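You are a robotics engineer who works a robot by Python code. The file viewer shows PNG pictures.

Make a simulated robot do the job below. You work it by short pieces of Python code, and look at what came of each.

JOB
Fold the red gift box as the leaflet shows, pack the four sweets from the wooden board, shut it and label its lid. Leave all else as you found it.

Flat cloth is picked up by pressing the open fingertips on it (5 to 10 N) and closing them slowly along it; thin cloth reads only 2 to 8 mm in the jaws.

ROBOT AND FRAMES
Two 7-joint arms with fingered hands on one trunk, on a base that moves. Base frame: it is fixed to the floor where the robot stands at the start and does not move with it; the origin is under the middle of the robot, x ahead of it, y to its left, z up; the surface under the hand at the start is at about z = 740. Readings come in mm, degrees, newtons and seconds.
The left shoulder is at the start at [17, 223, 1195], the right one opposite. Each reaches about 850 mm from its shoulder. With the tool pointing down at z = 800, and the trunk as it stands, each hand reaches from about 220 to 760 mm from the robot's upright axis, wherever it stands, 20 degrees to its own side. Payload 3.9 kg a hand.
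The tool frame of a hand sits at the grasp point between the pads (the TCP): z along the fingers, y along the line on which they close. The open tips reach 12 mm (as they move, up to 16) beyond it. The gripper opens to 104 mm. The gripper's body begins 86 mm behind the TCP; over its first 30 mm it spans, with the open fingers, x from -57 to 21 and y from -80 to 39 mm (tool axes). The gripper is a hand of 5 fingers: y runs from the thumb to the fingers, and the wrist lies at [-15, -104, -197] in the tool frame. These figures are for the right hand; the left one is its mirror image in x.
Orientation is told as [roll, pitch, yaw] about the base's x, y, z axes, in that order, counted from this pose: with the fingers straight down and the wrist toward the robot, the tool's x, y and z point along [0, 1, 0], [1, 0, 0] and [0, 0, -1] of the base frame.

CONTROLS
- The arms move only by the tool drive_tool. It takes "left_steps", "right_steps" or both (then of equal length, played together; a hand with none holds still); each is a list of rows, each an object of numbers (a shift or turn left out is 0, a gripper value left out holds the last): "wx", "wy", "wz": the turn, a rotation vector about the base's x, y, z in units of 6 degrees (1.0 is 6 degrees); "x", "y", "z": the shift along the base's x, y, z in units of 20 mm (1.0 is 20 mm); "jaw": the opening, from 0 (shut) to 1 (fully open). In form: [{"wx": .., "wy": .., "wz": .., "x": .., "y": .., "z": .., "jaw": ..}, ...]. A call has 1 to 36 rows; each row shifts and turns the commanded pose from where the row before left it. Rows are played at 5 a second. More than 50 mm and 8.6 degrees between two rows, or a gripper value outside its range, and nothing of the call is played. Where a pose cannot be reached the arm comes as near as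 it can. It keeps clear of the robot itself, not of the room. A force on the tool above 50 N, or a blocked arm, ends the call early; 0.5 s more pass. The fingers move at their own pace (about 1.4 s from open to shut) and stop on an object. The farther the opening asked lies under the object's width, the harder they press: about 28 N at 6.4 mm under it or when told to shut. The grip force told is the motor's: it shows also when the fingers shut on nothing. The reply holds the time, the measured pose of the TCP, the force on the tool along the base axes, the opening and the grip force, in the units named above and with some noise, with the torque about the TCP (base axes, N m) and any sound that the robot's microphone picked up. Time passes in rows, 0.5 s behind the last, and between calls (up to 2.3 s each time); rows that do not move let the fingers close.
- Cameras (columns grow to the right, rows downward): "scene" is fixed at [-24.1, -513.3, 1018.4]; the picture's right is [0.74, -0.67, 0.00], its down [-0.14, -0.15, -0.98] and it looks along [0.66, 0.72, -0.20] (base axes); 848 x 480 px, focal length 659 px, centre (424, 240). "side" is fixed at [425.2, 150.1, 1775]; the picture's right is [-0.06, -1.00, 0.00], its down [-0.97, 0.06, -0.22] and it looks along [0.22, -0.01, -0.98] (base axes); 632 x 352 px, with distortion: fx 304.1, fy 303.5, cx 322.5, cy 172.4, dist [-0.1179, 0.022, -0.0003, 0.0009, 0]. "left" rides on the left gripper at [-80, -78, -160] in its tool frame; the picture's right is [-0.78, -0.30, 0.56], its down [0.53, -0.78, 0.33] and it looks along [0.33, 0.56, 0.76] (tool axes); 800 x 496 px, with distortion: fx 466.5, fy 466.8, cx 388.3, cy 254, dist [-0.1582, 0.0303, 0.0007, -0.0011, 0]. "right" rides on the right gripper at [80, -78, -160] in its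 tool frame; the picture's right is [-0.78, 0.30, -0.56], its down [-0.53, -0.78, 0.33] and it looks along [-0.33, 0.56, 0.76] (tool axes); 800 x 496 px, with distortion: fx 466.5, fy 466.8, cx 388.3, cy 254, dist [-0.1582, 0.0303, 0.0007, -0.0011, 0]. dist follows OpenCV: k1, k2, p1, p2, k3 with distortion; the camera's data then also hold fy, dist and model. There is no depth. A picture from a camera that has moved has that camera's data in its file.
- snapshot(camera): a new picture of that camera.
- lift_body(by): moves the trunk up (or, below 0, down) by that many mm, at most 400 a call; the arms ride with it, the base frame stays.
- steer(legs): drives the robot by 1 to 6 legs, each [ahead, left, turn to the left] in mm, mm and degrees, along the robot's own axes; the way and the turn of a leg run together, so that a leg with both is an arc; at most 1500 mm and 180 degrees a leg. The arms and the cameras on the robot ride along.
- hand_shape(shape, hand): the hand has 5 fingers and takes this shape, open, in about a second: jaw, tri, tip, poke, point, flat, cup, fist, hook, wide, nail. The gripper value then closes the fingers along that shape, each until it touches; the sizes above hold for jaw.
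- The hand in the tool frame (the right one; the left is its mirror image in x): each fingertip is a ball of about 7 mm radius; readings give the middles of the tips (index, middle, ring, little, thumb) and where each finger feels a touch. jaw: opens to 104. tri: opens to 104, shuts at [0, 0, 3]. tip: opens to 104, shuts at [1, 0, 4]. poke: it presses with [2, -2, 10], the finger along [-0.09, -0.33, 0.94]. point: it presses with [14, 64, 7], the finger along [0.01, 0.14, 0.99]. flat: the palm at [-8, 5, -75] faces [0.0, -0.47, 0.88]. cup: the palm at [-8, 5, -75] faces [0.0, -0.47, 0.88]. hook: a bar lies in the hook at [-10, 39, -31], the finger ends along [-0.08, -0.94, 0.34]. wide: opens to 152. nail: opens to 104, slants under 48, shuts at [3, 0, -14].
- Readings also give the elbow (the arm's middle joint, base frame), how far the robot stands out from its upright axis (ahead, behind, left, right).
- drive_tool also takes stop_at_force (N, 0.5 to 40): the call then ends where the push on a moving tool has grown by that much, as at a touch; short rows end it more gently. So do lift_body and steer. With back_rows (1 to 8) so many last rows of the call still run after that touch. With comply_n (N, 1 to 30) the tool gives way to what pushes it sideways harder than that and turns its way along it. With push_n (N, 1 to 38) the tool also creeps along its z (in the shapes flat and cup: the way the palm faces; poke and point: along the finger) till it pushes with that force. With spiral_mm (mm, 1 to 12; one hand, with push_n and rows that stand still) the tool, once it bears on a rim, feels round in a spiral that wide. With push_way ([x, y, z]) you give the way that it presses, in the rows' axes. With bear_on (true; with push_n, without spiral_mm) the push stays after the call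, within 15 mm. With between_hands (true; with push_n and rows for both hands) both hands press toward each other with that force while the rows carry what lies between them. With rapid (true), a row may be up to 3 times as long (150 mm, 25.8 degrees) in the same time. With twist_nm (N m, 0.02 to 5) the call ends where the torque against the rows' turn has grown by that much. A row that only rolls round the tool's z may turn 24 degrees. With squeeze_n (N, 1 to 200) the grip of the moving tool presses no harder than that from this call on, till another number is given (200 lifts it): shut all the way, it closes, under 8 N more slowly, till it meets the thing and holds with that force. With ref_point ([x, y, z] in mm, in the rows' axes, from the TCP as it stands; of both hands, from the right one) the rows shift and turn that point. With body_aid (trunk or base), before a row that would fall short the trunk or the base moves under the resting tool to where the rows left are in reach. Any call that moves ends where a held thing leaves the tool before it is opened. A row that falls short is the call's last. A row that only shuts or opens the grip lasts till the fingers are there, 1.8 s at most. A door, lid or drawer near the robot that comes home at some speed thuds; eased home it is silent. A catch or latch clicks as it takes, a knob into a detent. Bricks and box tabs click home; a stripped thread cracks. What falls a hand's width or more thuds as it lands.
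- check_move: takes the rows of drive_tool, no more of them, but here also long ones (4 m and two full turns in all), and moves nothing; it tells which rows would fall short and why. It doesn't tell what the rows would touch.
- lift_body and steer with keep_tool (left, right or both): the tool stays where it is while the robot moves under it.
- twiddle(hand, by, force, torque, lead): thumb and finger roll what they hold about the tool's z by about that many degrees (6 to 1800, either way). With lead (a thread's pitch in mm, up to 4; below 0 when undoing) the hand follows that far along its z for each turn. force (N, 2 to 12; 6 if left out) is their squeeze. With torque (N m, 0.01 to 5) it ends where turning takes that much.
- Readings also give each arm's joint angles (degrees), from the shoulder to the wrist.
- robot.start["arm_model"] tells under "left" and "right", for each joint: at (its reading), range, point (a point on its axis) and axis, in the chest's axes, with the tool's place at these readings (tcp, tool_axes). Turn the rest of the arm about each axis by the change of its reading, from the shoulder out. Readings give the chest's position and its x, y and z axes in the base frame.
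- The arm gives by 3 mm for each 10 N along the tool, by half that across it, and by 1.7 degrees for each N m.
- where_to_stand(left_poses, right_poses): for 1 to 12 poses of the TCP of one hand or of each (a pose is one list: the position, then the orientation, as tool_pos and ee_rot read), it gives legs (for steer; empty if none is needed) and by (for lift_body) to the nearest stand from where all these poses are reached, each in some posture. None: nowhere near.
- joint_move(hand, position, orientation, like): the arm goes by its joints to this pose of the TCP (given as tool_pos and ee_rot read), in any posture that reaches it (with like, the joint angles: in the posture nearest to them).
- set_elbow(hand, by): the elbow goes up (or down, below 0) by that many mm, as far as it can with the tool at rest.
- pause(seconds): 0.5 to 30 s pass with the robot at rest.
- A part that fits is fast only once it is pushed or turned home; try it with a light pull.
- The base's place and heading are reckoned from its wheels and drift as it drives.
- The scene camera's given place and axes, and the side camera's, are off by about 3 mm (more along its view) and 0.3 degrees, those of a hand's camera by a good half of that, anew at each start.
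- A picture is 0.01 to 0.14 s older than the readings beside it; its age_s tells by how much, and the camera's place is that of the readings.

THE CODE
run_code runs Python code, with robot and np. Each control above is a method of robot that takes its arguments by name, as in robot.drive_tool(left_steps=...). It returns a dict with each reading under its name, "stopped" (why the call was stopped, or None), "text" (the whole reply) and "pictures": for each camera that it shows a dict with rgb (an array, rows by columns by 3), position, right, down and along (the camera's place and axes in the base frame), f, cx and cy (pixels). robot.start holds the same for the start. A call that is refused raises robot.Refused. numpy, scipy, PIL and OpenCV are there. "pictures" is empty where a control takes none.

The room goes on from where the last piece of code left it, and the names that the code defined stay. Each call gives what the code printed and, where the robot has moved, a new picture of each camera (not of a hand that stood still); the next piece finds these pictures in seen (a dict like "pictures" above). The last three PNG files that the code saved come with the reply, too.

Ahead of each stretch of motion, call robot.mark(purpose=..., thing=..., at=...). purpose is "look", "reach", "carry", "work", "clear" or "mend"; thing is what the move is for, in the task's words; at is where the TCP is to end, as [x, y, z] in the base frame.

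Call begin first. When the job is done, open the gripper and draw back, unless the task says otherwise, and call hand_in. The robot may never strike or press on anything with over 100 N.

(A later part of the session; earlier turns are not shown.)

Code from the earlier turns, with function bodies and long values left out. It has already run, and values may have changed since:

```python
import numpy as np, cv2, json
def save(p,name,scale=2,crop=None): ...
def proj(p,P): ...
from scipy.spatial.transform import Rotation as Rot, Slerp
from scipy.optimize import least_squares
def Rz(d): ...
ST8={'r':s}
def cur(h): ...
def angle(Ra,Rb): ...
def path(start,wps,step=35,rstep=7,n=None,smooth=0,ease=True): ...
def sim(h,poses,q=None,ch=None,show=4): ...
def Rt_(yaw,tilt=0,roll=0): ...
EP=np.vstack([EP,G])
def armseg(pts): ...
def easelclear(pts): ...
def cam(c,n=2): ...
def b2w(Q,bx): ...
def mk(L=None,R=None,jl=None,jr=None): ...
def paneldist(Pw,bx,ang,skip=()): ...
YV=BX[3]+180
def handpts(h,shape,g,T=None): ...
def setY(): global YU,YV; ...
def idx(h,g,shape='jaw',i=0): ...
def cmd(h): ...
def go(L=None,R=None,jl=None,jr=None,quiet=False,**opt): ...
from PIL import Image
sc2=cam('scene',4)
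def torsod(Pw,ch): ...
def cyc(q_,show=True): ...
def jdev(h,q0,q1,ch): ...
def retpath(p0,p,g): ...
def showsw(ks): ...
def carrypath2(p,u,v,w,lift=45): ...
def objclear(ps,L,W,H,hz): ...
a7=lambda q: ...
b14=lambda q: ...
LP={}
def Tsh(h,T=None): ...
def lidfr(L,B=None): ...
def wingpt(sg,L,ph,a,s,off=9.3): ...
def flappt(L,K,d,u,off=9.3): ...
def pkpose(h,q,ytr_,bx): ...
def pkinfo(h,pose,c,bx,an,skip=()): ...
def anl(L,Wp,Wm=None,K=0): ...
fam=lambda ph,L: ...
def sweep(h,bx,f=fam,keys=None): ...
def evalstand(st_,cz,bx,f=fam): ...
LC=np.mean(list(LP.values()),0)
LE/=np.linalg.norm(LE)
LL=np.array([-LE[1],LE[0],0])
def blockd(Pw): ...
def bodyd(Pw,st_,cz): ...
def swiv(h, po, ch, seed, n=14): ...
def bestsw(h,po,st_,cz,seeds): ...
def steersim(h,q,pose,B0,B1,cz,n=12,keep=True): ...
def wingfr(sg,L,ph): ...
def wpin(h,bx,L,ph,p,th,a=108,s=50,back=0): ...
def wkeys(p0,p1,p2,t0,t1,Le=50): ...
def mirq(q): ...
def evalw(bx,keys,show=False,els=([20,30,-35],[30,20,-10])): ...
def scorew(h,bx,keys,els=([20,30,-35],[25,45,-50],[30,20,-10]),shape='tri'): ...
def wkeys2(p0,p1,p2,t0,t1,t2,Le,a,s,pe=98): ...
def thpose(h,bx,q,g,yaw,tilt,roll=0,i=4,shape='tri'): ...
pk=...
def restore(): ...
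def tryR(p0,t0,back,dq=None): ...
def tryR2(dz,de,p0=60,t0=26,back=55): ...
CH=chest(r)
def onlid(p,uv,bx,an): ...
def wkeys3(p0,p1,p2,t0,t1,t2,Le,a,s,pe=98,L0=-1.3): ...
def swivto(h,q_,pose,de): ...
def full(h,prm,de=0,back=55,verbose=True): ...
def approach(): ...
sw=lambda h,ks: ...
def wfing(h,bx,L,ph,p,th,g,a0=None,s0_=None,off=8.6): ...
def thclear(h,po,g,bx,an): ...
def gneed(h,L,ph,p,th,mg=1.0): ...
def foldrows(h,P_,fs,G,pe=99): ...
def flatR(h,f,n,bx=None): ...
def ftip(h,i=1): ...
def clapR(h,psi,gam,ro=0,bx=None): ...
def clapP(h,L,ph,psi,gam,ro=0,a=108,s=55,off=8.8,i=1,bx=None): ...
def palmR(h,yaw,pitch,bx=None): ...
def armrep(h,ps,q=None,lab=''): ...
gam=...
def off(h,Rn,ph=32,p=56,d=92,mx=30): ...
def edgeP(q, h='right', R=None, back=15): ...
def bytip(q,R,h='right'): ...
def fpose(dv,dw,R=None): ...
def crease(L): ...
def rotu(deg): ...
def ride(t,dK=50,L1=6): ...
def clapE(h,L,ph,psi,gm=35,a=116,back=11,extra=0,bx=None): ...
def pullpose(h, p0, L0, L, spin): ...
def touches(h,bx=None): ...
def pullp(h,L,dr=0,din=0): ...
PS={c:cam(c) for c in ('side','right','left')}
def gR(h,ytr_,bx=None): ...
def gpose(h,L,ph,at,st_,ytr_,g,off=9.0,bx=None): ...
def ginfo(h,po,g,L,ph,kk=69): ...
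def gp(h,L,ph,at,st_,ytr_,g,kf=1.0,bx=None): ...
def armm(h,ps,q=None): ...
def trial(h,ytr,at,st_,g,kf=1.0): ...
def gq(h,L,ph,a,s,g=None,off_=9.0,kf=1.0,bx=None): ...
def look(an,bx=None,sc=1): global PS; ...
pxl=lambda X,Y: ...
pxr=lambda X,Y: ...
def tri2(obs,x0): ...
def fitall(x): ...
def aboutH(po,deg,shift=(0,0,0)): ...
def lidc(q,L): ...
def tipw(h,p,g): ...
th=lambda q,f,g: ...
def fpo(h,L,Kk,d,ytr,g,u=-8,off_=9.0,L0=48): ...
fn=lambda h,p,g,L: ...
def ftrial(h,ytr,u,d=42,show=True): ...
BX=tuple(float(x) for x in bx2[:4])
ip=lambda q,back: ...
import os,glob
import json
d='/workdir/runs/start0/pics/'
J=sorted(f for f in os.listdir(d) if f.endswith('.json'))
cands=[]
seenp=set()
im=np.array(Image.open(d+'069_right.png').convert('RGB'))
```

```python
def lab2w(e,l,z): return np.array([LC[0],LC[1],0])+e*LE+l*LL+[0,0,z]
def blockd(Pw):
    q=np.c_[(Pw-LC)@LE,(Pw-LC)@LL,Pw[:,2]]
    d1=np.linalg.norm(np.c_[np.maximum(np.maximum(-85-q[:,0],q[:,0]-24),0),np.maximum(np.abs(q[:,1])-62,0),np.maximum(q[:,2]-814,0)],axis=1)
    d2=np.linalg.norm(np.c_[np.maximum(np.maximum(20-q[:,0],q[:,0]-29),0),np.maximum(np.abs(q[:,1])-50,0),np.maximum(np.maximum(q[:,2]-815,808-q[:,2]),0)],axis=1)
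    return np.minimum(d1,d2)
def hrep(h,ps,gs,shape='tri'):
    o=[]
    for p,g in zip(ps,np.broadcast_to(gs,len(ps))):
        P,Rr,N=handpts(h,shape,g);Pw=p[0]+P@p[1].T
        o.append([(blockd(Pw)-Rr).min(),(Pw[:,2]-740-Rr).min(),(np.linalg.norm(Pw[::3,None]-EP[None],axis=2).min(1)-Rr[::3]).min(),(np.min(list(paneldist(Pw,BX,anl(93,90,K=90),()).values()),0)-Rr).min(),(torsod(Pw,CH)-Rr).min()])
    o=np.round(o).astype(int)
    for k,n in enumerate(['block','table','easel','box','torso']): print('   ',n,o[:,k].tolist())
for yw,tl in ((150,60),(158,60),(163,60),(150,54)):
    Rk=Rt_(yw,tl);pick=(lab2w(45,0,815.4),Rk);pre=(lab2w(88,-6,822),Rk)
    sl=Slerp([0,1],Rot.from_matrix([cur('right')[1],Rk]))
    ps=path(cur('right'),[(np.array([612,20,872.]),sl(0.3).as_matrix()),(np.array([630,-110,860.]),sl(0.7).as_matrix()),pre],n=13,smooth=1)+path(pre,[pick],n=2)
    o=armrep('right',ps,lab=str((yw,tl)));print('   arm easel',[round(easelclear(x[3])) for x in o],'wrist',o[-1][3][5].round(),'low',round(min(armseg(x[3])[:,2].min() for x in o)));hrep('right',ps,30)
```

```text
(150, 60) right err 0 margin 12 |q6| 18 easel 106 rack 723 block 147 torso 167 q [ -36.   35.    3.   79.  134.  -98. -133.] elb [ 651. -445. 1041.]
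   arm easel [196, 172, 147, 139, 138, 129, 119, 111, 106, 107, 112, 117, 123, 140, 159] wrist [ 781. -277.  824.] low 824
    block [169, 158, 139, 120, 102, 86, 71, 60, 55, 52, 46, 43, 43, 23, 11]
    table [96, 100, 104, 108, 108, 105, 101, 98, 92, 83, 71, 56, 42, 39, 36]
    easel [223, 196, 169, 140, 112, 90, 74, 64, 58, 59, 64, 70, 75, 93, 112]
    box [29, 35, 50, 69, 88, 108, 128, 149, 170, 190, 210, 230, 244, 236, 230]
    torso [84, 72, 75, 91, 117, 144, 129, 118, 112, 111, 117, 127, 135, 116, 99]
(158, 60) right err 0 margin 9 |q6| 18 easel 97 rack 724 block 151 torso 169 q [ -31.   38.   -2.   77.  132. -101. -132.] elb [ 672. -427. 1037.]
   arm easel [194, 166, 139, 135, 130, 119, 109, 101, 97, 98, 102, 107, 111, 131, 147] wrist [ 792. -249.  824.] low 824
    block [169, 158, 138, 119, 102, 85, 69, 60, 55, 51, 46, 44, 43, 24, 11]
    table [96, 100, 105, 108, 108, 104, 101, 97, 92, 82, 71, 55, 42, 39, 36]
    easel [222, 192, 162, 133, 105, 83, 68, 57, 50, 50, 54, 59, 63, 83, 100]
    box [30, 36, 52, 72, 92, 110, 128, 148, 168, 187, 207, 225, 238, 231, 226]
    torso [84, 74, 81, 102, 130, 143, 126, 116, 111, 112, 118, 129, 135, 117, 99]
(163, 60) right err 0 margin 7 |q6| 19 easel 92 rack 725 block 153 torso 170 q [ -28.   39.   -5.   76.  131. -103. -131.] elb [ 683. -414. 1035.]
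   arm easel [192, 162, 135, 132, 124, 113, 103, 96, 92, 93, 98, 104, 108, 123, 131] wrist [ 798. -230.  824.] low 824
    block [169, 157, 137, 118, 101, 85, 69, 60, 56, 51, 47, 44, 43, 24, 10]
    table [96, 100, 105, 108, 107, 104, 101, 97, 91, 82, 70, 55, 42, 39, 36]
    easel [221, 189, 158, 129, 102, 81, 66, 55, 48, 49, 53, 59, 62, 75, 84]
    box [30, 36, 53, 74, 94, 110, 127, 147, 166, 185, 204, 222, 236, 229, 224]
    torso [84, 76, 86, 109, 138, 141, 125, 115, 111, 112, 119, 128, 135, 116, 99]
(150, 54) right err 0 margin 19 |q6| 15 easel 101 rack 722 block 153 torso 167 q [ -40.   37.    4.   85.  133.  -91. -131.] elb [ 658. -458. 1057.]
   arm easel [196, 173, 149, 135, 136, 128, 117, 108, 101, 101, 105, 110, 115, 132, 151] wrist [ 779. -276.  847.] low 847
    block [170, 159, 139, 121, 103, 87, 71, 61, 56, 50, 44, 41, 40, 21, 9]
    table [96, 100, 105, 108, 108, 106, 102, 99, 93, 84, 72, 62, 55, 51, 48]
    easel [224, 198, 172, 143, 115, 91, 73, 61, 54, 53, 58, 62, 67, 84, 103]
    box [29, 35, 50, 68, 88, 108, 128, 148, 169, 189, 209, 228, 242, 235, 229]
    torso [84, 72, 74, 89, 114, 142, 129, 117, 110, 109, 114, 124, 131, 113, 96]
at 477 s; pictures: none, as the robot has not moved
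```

```python
setY()
for yw,tl in ((150,60),(158,60),(163,58)):
    Rk=Rt_(yw,tl);pick=(lab2w(45,0,815.4),Rk);pre=(lab2w(88,-6,822),Rk)
    sl=Slerp([0,1],Rot.from_matrix([cur('right')[1],Rk]))
    ps=path(cur('right'),[(np.array([612,20,872.]),sl(0.3).as_matrix()),(np.array([630,-110,860.]),sl(0.7).as_matrix()),pre],n=13,smooth=1)+path(pre,[pick],n=2)
    o=sim('right',ps,ch=CH,show=0)
    Rp_=Rt_(YV+yw-163.1,tl);plc=(b2w([-20,45,97],BX),Rp_);up=(lab2w(50,0,885),Rk);s2=Slerp([0,1],Rot.from_matrix([Rk,Rp_]))
    p2_=path(pick,[up,(np.array([630,-20,895.]),s2(0.4).as_matrix()),(b2w([-22,30,150],BX),s2(0.9).as_matrix()),plc],n=22,smooth=1)
    o2=armrep('right',p2_,q=o[-1][0],lab=str((yw,tl)));print([x[0].round().astype(int).tolist() for x in o2[::3]]);print('   err',[round(x[1]) for x in o2],'torso',[round(torsod(armseg(x[3])[8:],CH).min()) for x in o2]);hrep('right',p2_,2)
```

```text
(150, 60) right err 59 margin 0 |q6| 22 easel 128 rack 614 block 29 torso 0 q [ -19.  -22.   17.   91.  150.  -33. -172.] elb [ 389. -275.  976.]
[[-39, 36, 5, 83, 136, -97, -131], [-46, 36, 13, 95, 141, -90, -124], [-44, 30, 15, 100, 143, -76, -121], [-41, 22, 15, 105, 141, -59, -120], [-37, 11, 11, 110, 136, -41, -124], [-31, -5, 7, 110, 131, -27, -132], [-24, -22, 6, 104, 142, -22, -161], [-19, -22, 17, 91, 150, -33, -172]]
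   err [0, 0, 0, 0, 0, 0, 0, 0, 0, 0, 0, 0, 0, 0, 0, 0, 0, 0, 0, 16, 43, 59] torso [215, 219, 224, 219, 212, 205, 197, 188, 179, 168, 155, 140, 123, 104, 82, 53, 14, 0, 0, 0, 0, 0]
    block [13, 31, 50, 58, 60, 63, 70, 80, 90, 94, 82, 73, 70, 65, 50, 41, 40, 44, 48, 42, 28, 18]
    table [53, 76, 97, 106, 108, 109, 111, 112, 114, 115, 115, 115, 115, 114, 114, 114, 113, 113, 109, 96, 76, 60]
    easel [103, 92, 80, 80, 84, 89, 96, 104, 114, 126, 142, 163, 186, 210, 236, 260, 286, 312, 339, 361, 368, 370]
    box [234, 240, 242, 234, 219, 203, 184, 164, 144, 127, 111, 98, 84, 72, 63, 58, 57, 58, 55, 42, 22, 6]
    torso [102, 95, 89, 85, 84, 88, 98, 111, 125, 131, 107, 79, 51, 24, 14, 31, 32, 26, 34, 43, 50, 56]
(158, 60) right err 18 margin 0 |q6| 23 easel 114 rack 607 block 38 torso 0 q [ -21.  -22.   11.   92.  151.  -31. -172.] elb [ 384. -282.  979.]
[[-34, 39, 0, 81, 134, -100, -130], [-41, 40, 8, 94, 139, -93, -123], [-40, 34, 12, 97, 142, -80, -120], [-37, 27, 13, 101, 141, -64, -118], [-35, 17, 10, 107, 137, -46, -120], [-30, 4, 6, 109, 131, -30, -126], [-23, -16, 6, 105, 129, -23, -142], [-21, -22, 11, 92, 151, -31, -172]]
   err [0, 0, 0, 0, 0, 0, 0, 0, 0, 0, 0, 0, 0, 0, 0, 0, 0, 0, 0, 0, 4, 18] torso [224, 230, 234, 231, 225, 219, 212, 205, 197, 187, 176, 163, 148, 131, 113, 92, 65, 27, 0, 0, 0, 0]
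    block [13, 31, 50, 58, 60, 63, 70, 81, 93, 102, 97, 82, 73, 70, 66, 51, 44, 45, 48, 39, 24, 11]
    table [53, 76, 97, 106, 108, 109, 111, 112, 114, 115, 115, 115, 115, 114, 114, 114, 113, 113, 109, 96, 76, 60]
    easel [94, 81, 70, 67, 69, 73, 78, 85, 94, 105, 121, 141, 162, 183, 205, 229, 255, 281, 308, 332, 353, 360]
    box [229, 236, 238, 230, 214, 198, 183, 164, 144, 127, 111, 98, 84, 72, 63, 58, 57, 58, 55, 42, 22, 5]
    torso [103, 96, 90, 86, 84, 88, 98, 111, 127, 140, 133, 107, 79, 52, 32, 30, 48, 47, 42, 43, 47, 53]
(163, 58) right err 0 margin 0 |q6| 19 easel 107 rack 611 block 48 torso 0 q [ -22.  -22.    9.   94.  146.  -27. -165.] elb [ 382. -286.  981.]
[[-32, 41, -2, 83, 132, -100, -129], [-39, 43, 6, 94, 138, -94, -122], [-38, 38, 10, 97, 141, -81, -118], [-36, 32, 11, 101, 140, -66, -116], [-33, 22, 9, 106, 136, -47, -116], [-29, 10, 4, 109, 130, -29, -120], [-23, -8, 3, 106, 125, -19, -132], [-22, -22, 9, 94, 146, -27, -165]]
   err [0, 0, 0, 0, 0, 0, 0, 0, 0, 0, 0, 0, 0, 0, 0, 0, 0, 0, 0, 0, 0, 0] torso [231, 237, 242, 240, 235, 230, 224, 217, 210, 202, 192, 180, 167, 152, 136, 118, 97, 71, 28, 0, 0, 0]
    block [14, 31, 50, 59, 60, 63, 70, 81, 95, 106, 112, 96, 84, 77, 76, 69, 58, 55, 56, 46, 28, 14]
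    table [60, 84, 105, 114, 116, 117, 119, 120, 121, 122, 123, 123, 122, 122, 122, 121, 121, 121, 117, 103, 84, 67]
    easel [84, 77, 65, 61, 61, 64, 68, 74, 82, 92, 107, 125, 144, 164, 186, 210, 235, 262, 289, 313, 334, 344]
    box [227, 234, 236, 227, 211, 195, 180, 164, 144, 127, 111, 98, 84, 72, 63, 58, 57, 59, 56, 43, 23, 7]
    torso [103, 96, 89, 87, 85, 88, 98, 111, 127, 142, 149, 123, 95, 69, 47, 38, 47, 64, 53, 47, 44, 48]
at 477 s; pictures: none, as the robot has not moved
```

```python
Rk=Rt_(163.1,58);pick=(lab2w(45,0,815.4),Rk);pre=(lab2w(68,42,817),Rk)
sl=Slerp([0,1],Rot.from_matrix([cur('right')[1],Rk]))
ps=path(cur('right'),[(np.array([603,50,862.]),sl(0.3).as_matrix()),(np.array([610,-50,848.]),sl(0.75).as_matrix()),pre],n=11,smooth=1)
gs=np.linspace(54,40,11);pp=path(pre,[pick],n=3)
o=armrep('right',ps+pp);print([round(easelclear(x[3])) for x in o],[x[0][4:].round().astype(int).tolist() for x in o]);hrep('right',ps+pp,np.r_[gs,40,40,40])
print('step',np.round([np.linalg.norm(b[0]-a[0]) for a,b in zip([cur('right')]+ps,ps)]),np.round([angle(a[1],b[1]) for a,b in zip([cur('right')]+ps,ps)],1))
```

```text
right err 0 margin 13 |q6| 22 easel 82 rack 725 block 159 torso 172 q [ -29.   42.   -7.   78.  133.  -99. -132.] elb [ 694. -418. 1045.]
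[191, 155, 132, 132, 126, 119, 111, 96, 87, 82, 84, 96, 120, 132] [[46, -39, -12], [65, -28, -25], [98, -22, -55], [115, -34, -77], [123, -46, -89], [128, -58, -98], [132, -68, -105], [134, -79, -112], [135, -88, -118], [134, -98, -125], [134, -102, -129], [134, -102, -130], [133, -100, -131], [133, -99, -132]]
    block [168, 153, 134, 117, 102, 88, 74, 56, 41, 27, 24, 20, 15, 14]
    table [91, 93, 94, 92, 89, 84, 79, 72, 62, 52, 45, 44, 44, 43]
    easel [220, 187, 154, 126, 102, 81, 63, 48, 39, 34, 37, 48, 72, 84]
    box [33, 37, 47, 62, 78, 87, 99, 116, 140, 165, 185, 194, 214, 224]
    torso [85, 80, 92, 115, 141, 148, 129, 112, 102, 104, 113, 108, 98, 94]
step [16. 22. 25. 24. 23. 23. 24. 28. 34. 32. 23.] [3.7 7.4 7.4 7.4 7.4 7.4 7.4 7.2 6.6 6.6 3.3]
at 477 s; pictures: none, as the robot has not moved
```

```python
Rk=Rt_(161,58);pick=(lab2w(45,0,815.4),Rk);pre=(lab2w(64,36,817),Rt_(153,58))
sl=Slerp([0,1],Rot.from_matrix([cur('right')[1],pre[1]]))
ps=path(cur('right'),[(np.array([600,50,860.]),sl(0.28).as_matrix()),(np.array([603,-50,842.]),sl(0.7).as_matrix()),pre],n=11,smooth=1)
gs=np.linspace(54,42,11);pp=path(pre,[pick],n=3)
o=armrep('right',ps+pp);print([round(easelclear(x[3])) for x in o]);hrep('right',ps+pp,np.r_[gs,42,42,42])
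for p,g in zip(ps[-3:],gs[-3:]):
    T=p[0]+np.array([idx('right',g,'tri',i) for i in (0,1,4)])@p[1].T;print(np.c_[(T-LC)@LE,(T-LC)@LL,T[:,2]].round().tolist())
t_=robot.check_move(**mk(None,ps+pp))['text'];print(t_[:80])
assert t_.startswith('every row')
robot.mark(purpose='reach',thing='label',at=pre[0].round().tolist())
r=go(None,ps,None,gs/104)
def lablook():
    global PS
    PS={c:cam(c,3) for c in ['side','right']};Q=np.array([LP[k] for k in('rl','rr','fr','fl')])
    for c,nm,sc,cr in (('side','a.png',9,(360,135,470,235)),('right','b.png',2,(0,0,800,496))):
        im=cv2.resize(gam(PS[c]['rgb'],0.9)[cr[1]:cr[3],cr[0]:cr[2]],None,fx=sc,fy=sc,interpolation=cv2.INTER_CUBIC)
        P,R=cur('right');T=P+np.array(ST8['r']['right_fingertips'])[[0,1,4]]@R.T
        for col,X in (((0,255,255),Q),((255,0,255),T)):
            for x,y in (proj(PS[c],X)-cr[:2]+0.5)*sc-0.5:
                if abs(x)<5000: cv2.circle(im,(int(x),int(y)),3,col,-1)
        Image.fromarray(im).save(nm)
lablook()
```

```text
right err 0 margin 16 |q6| 16 easel 120 rack 724 block 157 torso 169 q [ -30.   41.   -5.   79.  133.  -99. -132.] elb [ 688. -423. 1045.]
[194, 164, 136, 143, 142, 137, 134, 125, 122, 120, 125, 128, 134, 138]
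    block [167, 149, 128, 108, 89, 73, 58, 41, 33, 23, 22, 19, 16, 15]
    table [90, 92, 92, 89, 84, 78, 72, 64, 56, 49, 44, 44, 43, 42]
    easel [222, 191, 162, 137, 117, 100, 86, 77, 74, 72, 77, 80, 87, 90]
    box [34, 36, 47, 63, 81, 92, 108, 129, 154, 177, 195, 202, 217, 225]
    torso [83, 74, 80, 100, 124, 137, 120, 104, 96, 99, 107, 104, 97, 94]
[[26.0, 80.0, 851.0], [31.0, 97.0, 849.0], [62.0, 75.0, 804.0]]
[[37.0, 51.0, 844.0], [40.0, 68.0, 844.0], [71.0, 51.0, 796.0]]
[[45.0, 31.0, 839.0], [47.0, 48.0, 839.0], [77.0, 34.0, 792.0]]
every row is in reach
right fingertips at the last pose, as now bent (base frame
t 479.8 stopped None
  right [609.9, -151.3, 816.8] [-0.2, -58.1, 152.9] F [0.0, 0.8, 0.8] gap 41.9 gf 0.1 q [-29.0, 38.0, 1.0, 76.0, 134.0, -99.0, -129.0]
  > right joints allow a turn about the tool's z of: [110.0, -60.0]
  > stops so far: 2, the hardest at 54 N
at 480 s; pictures: scene, right, side, a.png, b.png
```

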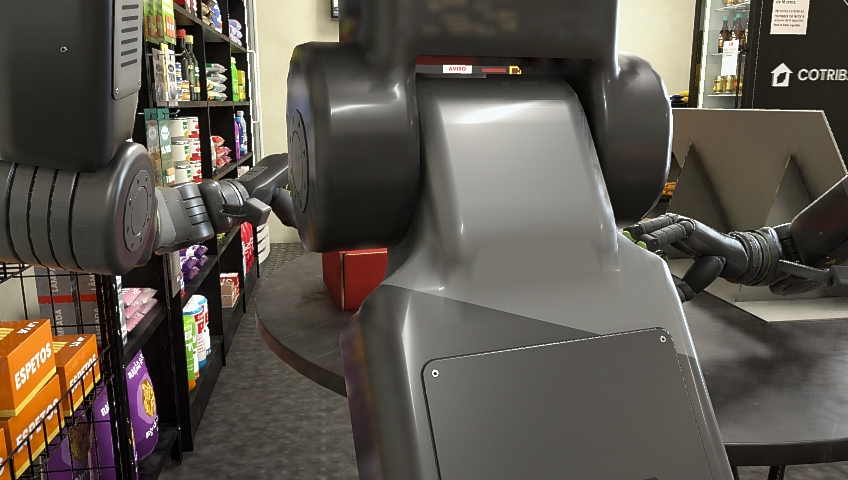

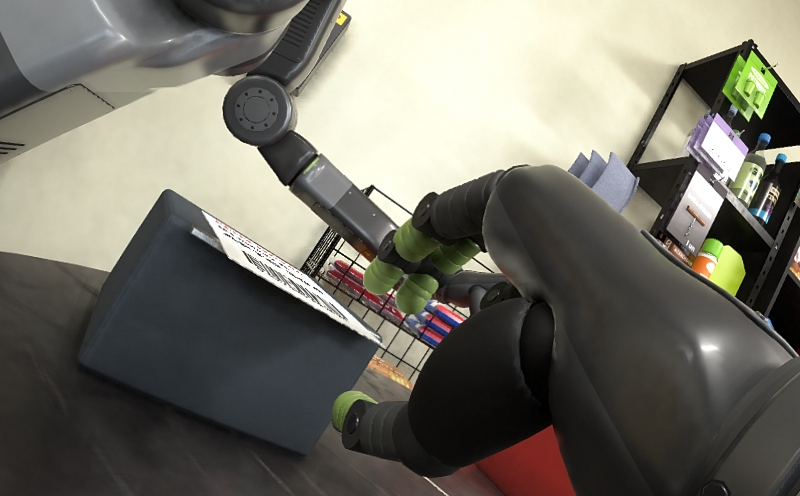

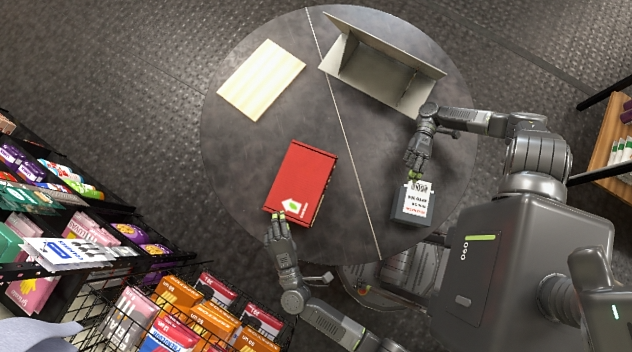

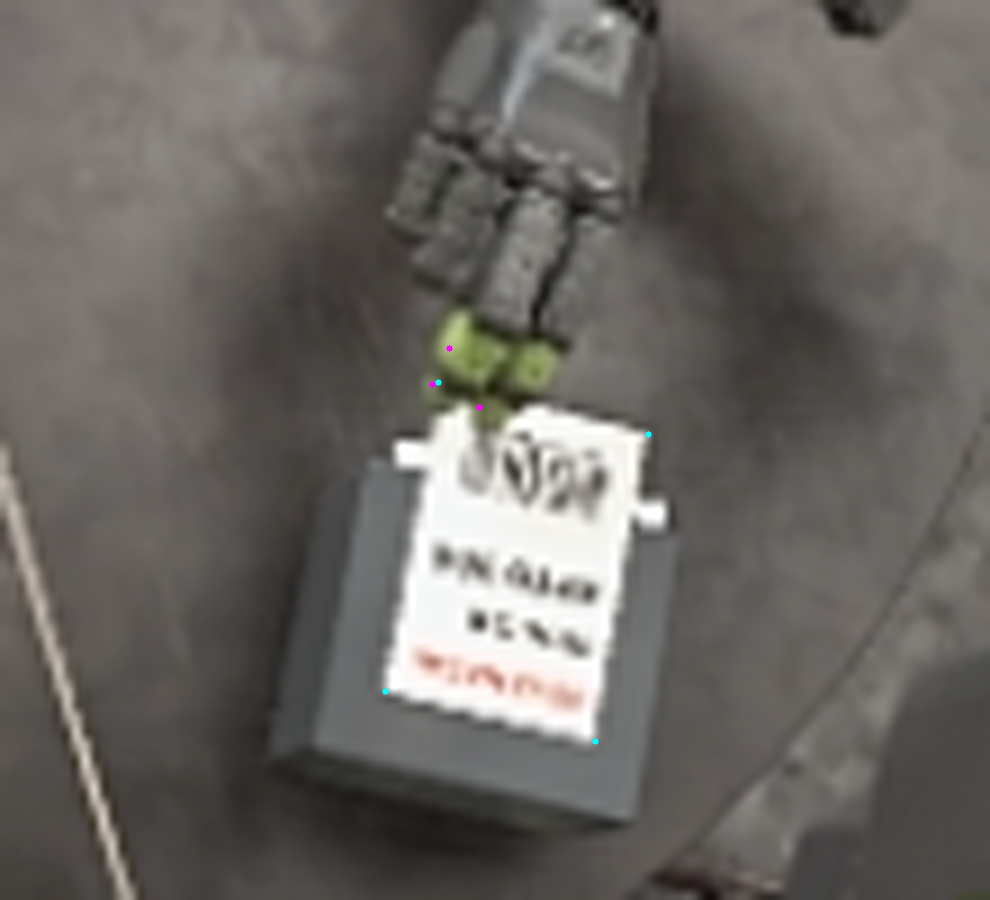

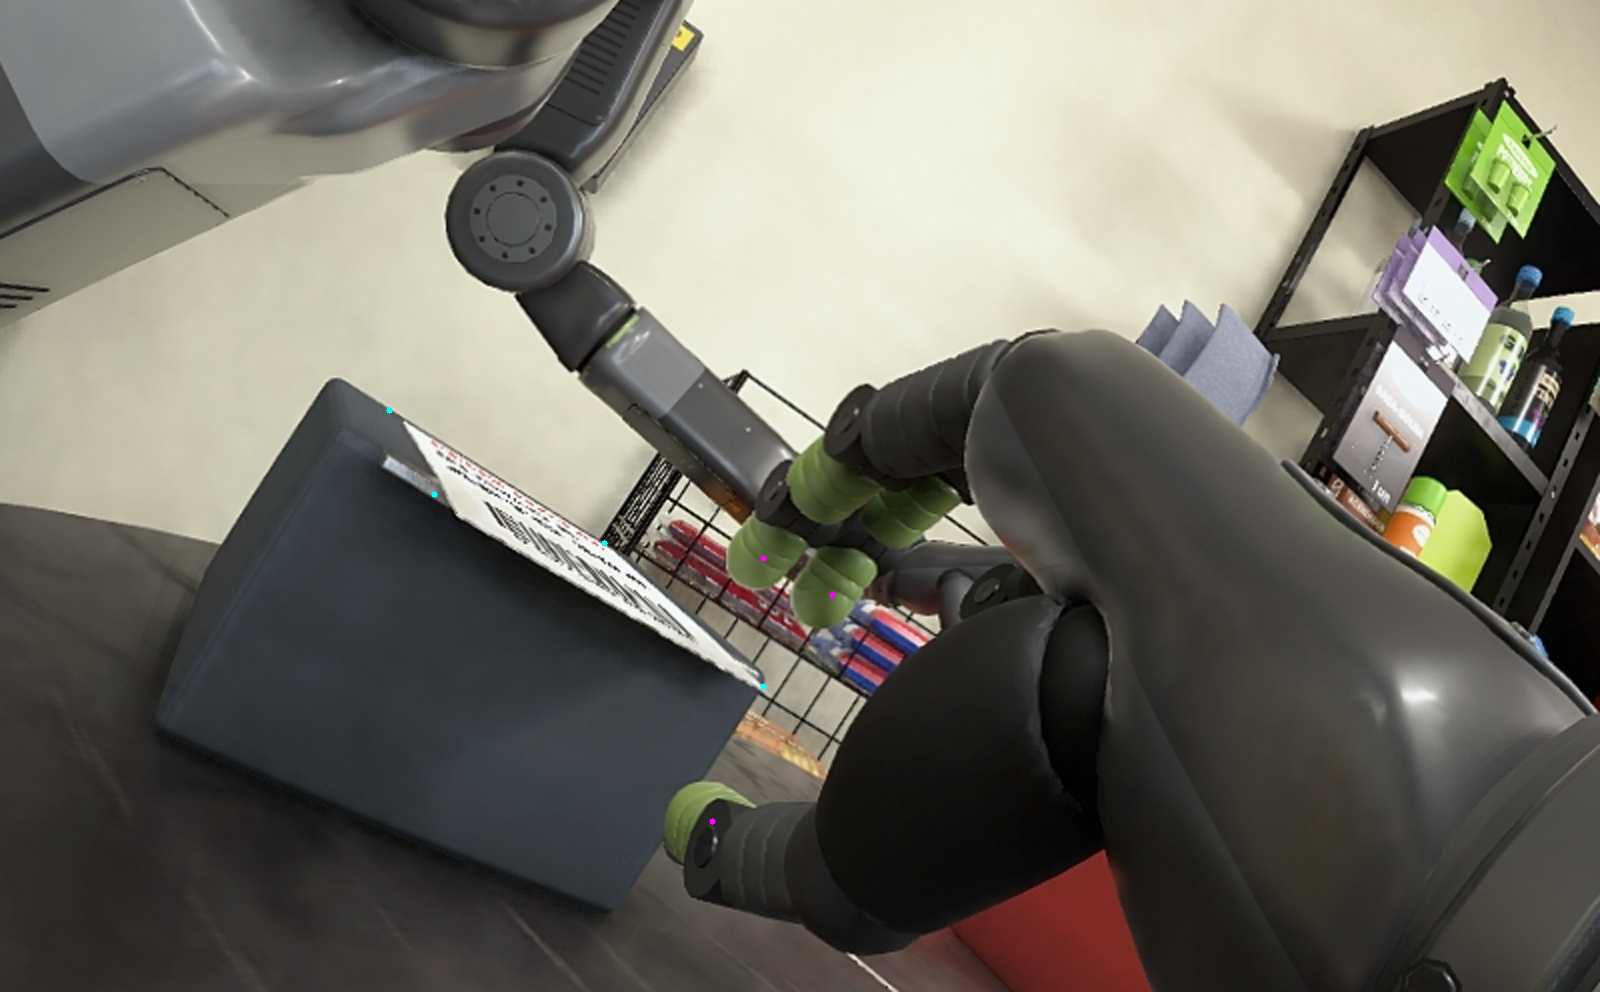

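```python
save(PS['right'],'a.png',scale=6,crop=(180,195,400,360))
```

```text
at 480 s; pictures: a.png
```

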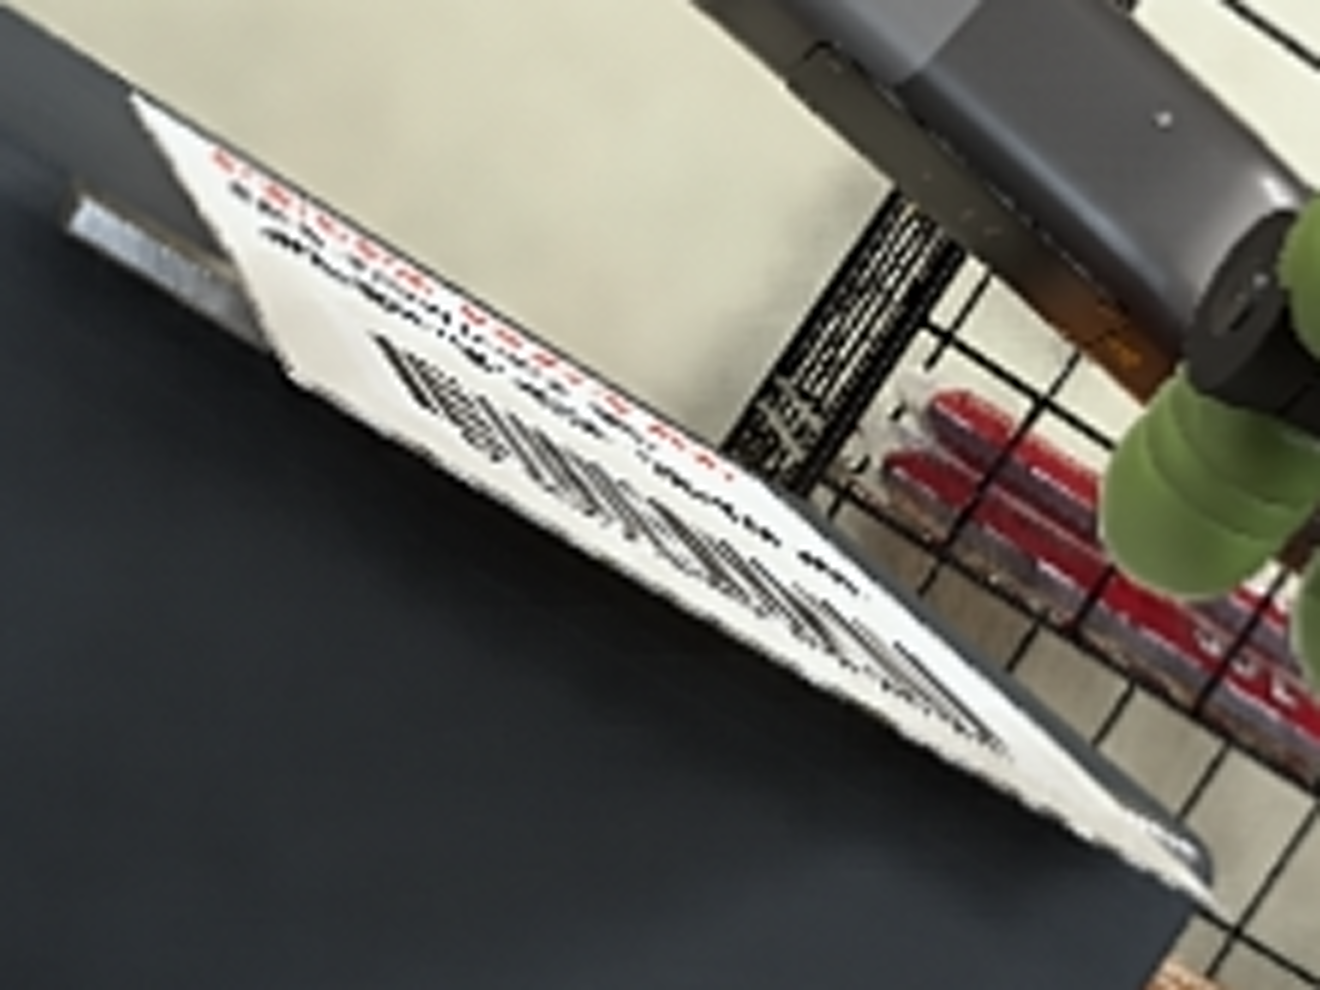

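```python
pz=lambda X,Y:np.array([180+(X+.5)/6-.5,195+(Y+.5)/6-.5])
obs={'rr':pz(129,92),'fr':pz(292,377),'fl':pz(1232,921),'rl':pz(762,483)}
def labq(x,k):
    e={'r':-57.25,'f':57.25}[k[0]];l={'l':39,'r':-39}[k[1]];R=Rz(x[3])
    return LC+x[0]*LE+x[1]*LL+[0,0,x[2]+(x[4] if k[0]=='f' else 0)]+R@(e*LE+l*LL)
for w in (1e-3,1.0):
    o=least_squares(lambda x:np.r_[np.concatenate([proj(PS['right'],labq(x,k)[None])[0]-uv for k,uv in obs.items()]),w*x[3]],np.zeros(5));print(o.x.round(1),o.fun.round(1))
xl=o.x
```

```text
[-2.2  5.2 -0.3  0.1 -1.4] [-0.2 -0.2 -0.1  0.3  0.  -0.4  0.3  0.3  0. ]
[-2.2  5.2 -0.3  0.1 -1.4] [-0.2 -0.2 -0.1  0.3  0.  -0.4  0.3  0.3  0.1]
at 480 s; pictures: none, as the robot has not moved
```

```python
LC=LC+5.2*LL-0.5*LE;LP={k:v+5.2*LL-0.5*LE for k,v in LP.items()}
Rk=Rt_(162,58);pick=(lab2w(45,0,815.6),Rk);pp=path(cmd('right'),[pick],n=3)
hrep('right',pp,[38,32,26])
robot.mark(purpose='reach',thing='label',at=pick[0].round().tolist())
r=go(None,pp+[pick],None,[38/104,32/104,26/104,0],squeeze_n=12)
print(r['right_fingertips'],r.get('right_touch'),r['right_moment'])
lablook()
```

```text
block [19, 12, 9]
    table [44, 44, 44]
    easel [79, 81, 83]
    box [202, 213, 219]
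    torso [106, 100, 99]
t 482.2 stopped None
  right [579.4, -174.1, 819.4] [0.4, -58.5, 162.0] F [-0.1, -0.6, 7.0] gap 1.3 gf 11.5 q [-28.0, 39.0, -4.0, 78.0, 131.0, -101.0, -129.0]
  > right_touch: [[8.9, 2.3, 7.5], [-7.1, 5.1, 10.0], -, -, [0.4, -3.2, -6.1]]
  > right joints allow a turn about the tool's z of: [100.0, -60.0]
  > stops so far: 2, the hardest at 54 N
[[9.3, 7.4, 5.3], [-9.0, 8.6, 4.6], [-24.9, -7.1, -57.9], [-36.3, -8.2, -63.7], [-0.4, -5.5, 2.6]] [[8.9, 2.3, 7.5], [-7.1, 5.1, 10.0], None, None, [0.4, -3.2, -6.1]] [0.03, 0.2, 0.07]
at 482 s; pictures: scene, right, side, a.png, b.png
```

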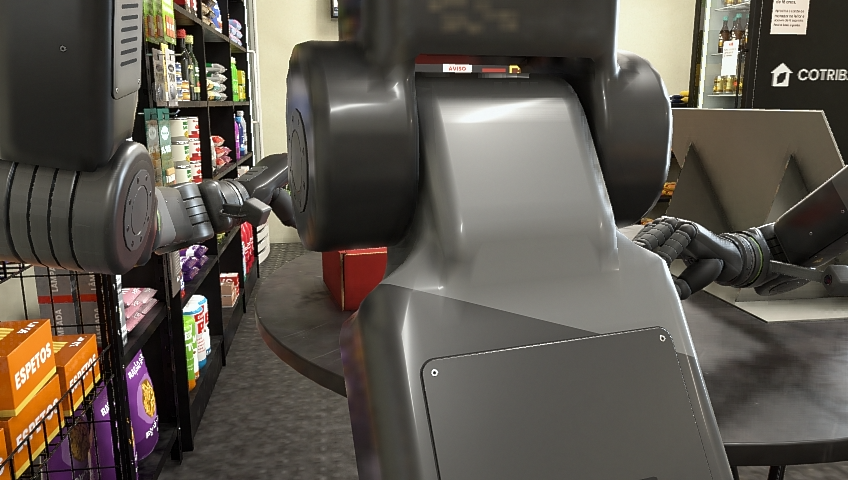

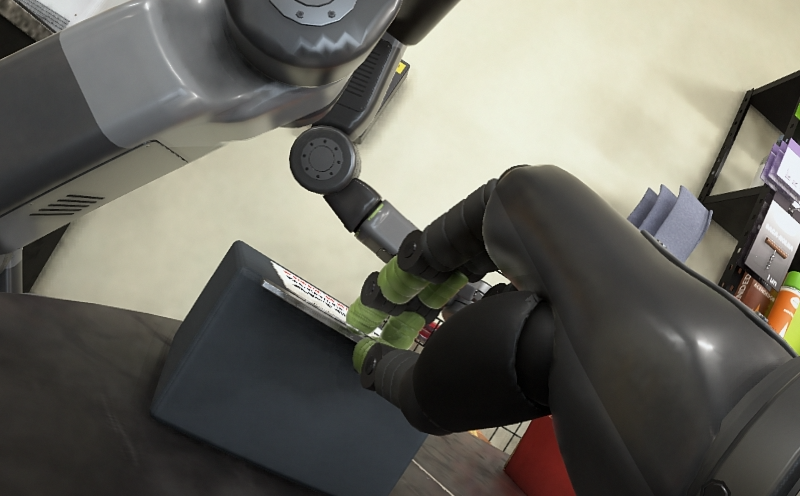

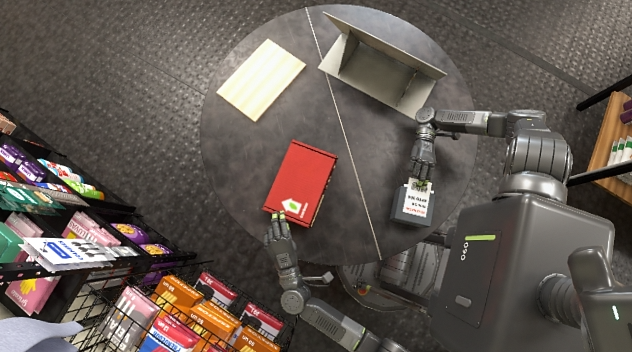

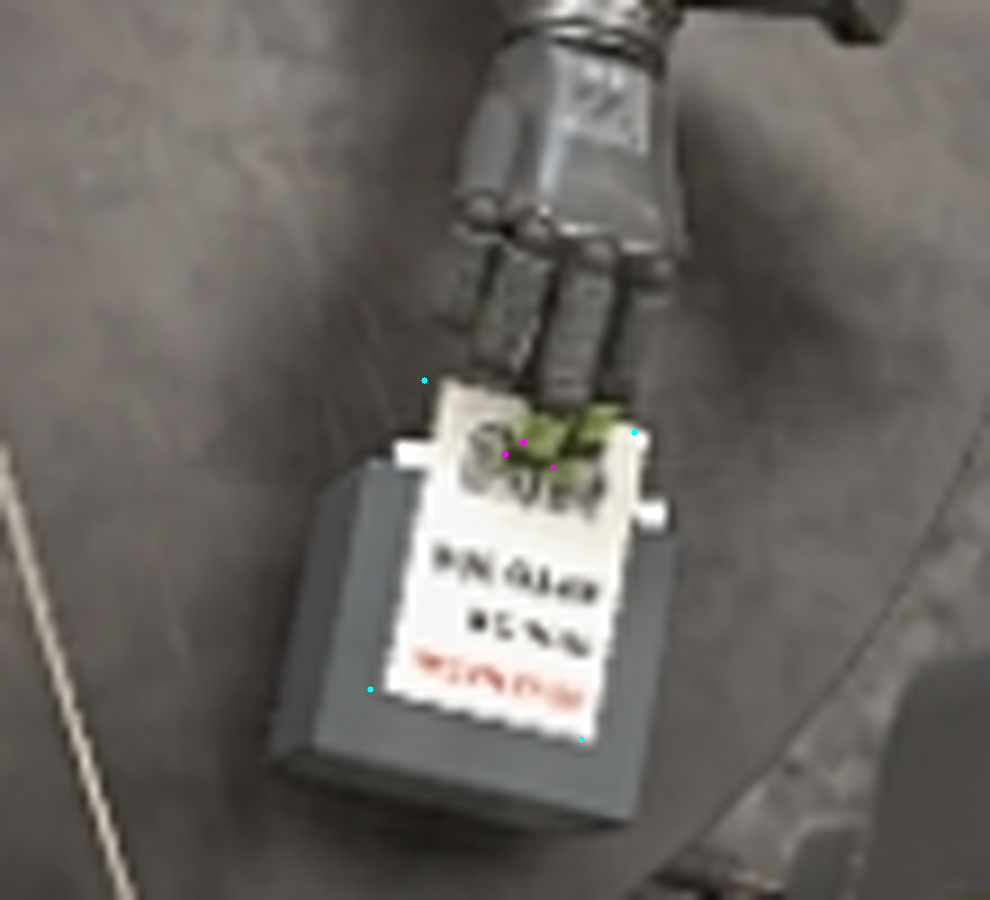

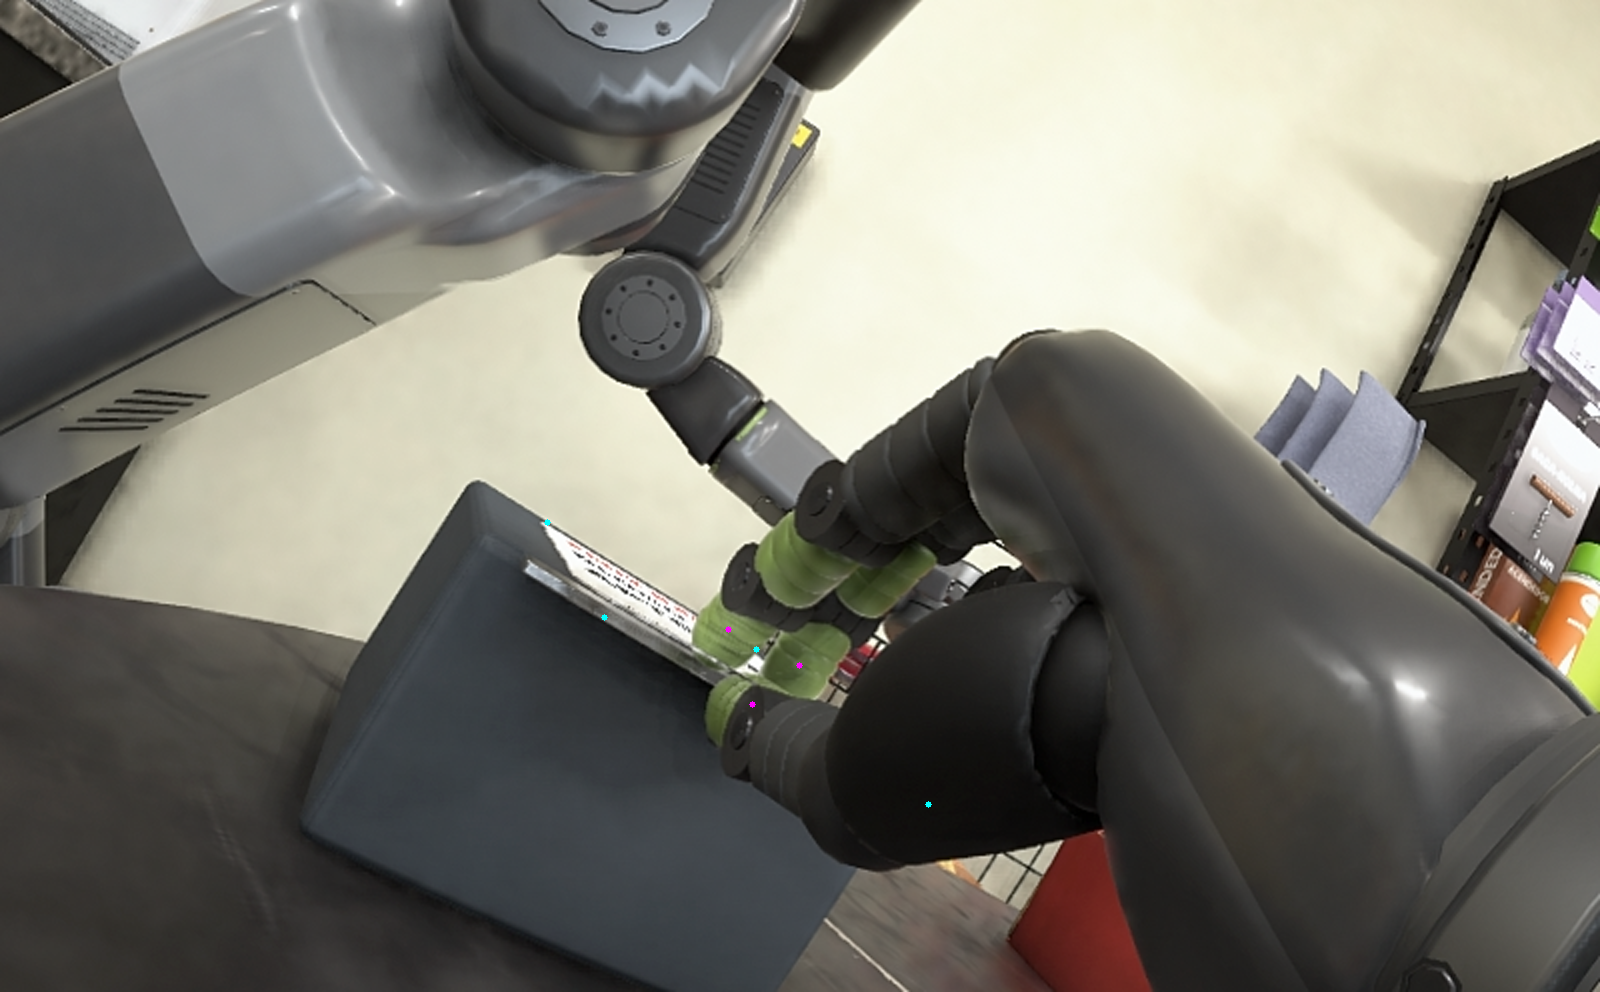

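```python
pp=[(lab2w(e,0,z),Rk) for e,z in ((45,822),(43.5,828),(41,835),(38,843))]
hrep('right',pp,1)
robot.mark(purpose='work',thing='label (peel it off the printer)',at=pp[-1][0].round().tolist())
r=go(None,pp,stop_at_force=12)
print(r['right_fingertips'],r.get('right_touch'),r['right_moment'],[l for l in r['text'].split('\n') if 'sound' in l or 'heard' in l])
lablook()
```

```text
block [7, 9, 11, 15]
    table [50, 56, 63, 71]
    easel [83, 84, 86, 88]
    box [220, 221, 223, 225]
    torso [107, 103, 97, 91]
t 484.3 stopped None
  right [574.1, -171.1, 843.1] [0.7, -58.0, 161.7] F [0.6, -1.2, 0.3] gap 1.3 gf 11.9 q [-33.0, 41.0, -1.0, 86.0, 132.0, -98.0, -126.0]
  > right_touch: [[7.3, -0.6, 3.0], [-10.0, -0.3, 2.7], -, -, [0.4, 0.3, 2.1]]
  > right joints allow a turn about the tool's z of: [90.0, -70.0]
  > stops so far: 2, the hardest at 54 N
[[8.9, 5.4, 3.4], [-9.7, 4.8, 3.1], [-24.8, -4.9, -65.2], [-37.4, -6.3, -71.1], [0.3, -4.9, 1.1]] [[7.3, -0.6, 3.0], [-10.0, -0.3, 2.7], None, None, [0.4, 0.3, 2.1]] [-0.01, -0.03, 0.01] []
at 484 s; pictures: scene, right, side, a.png, b.png
```

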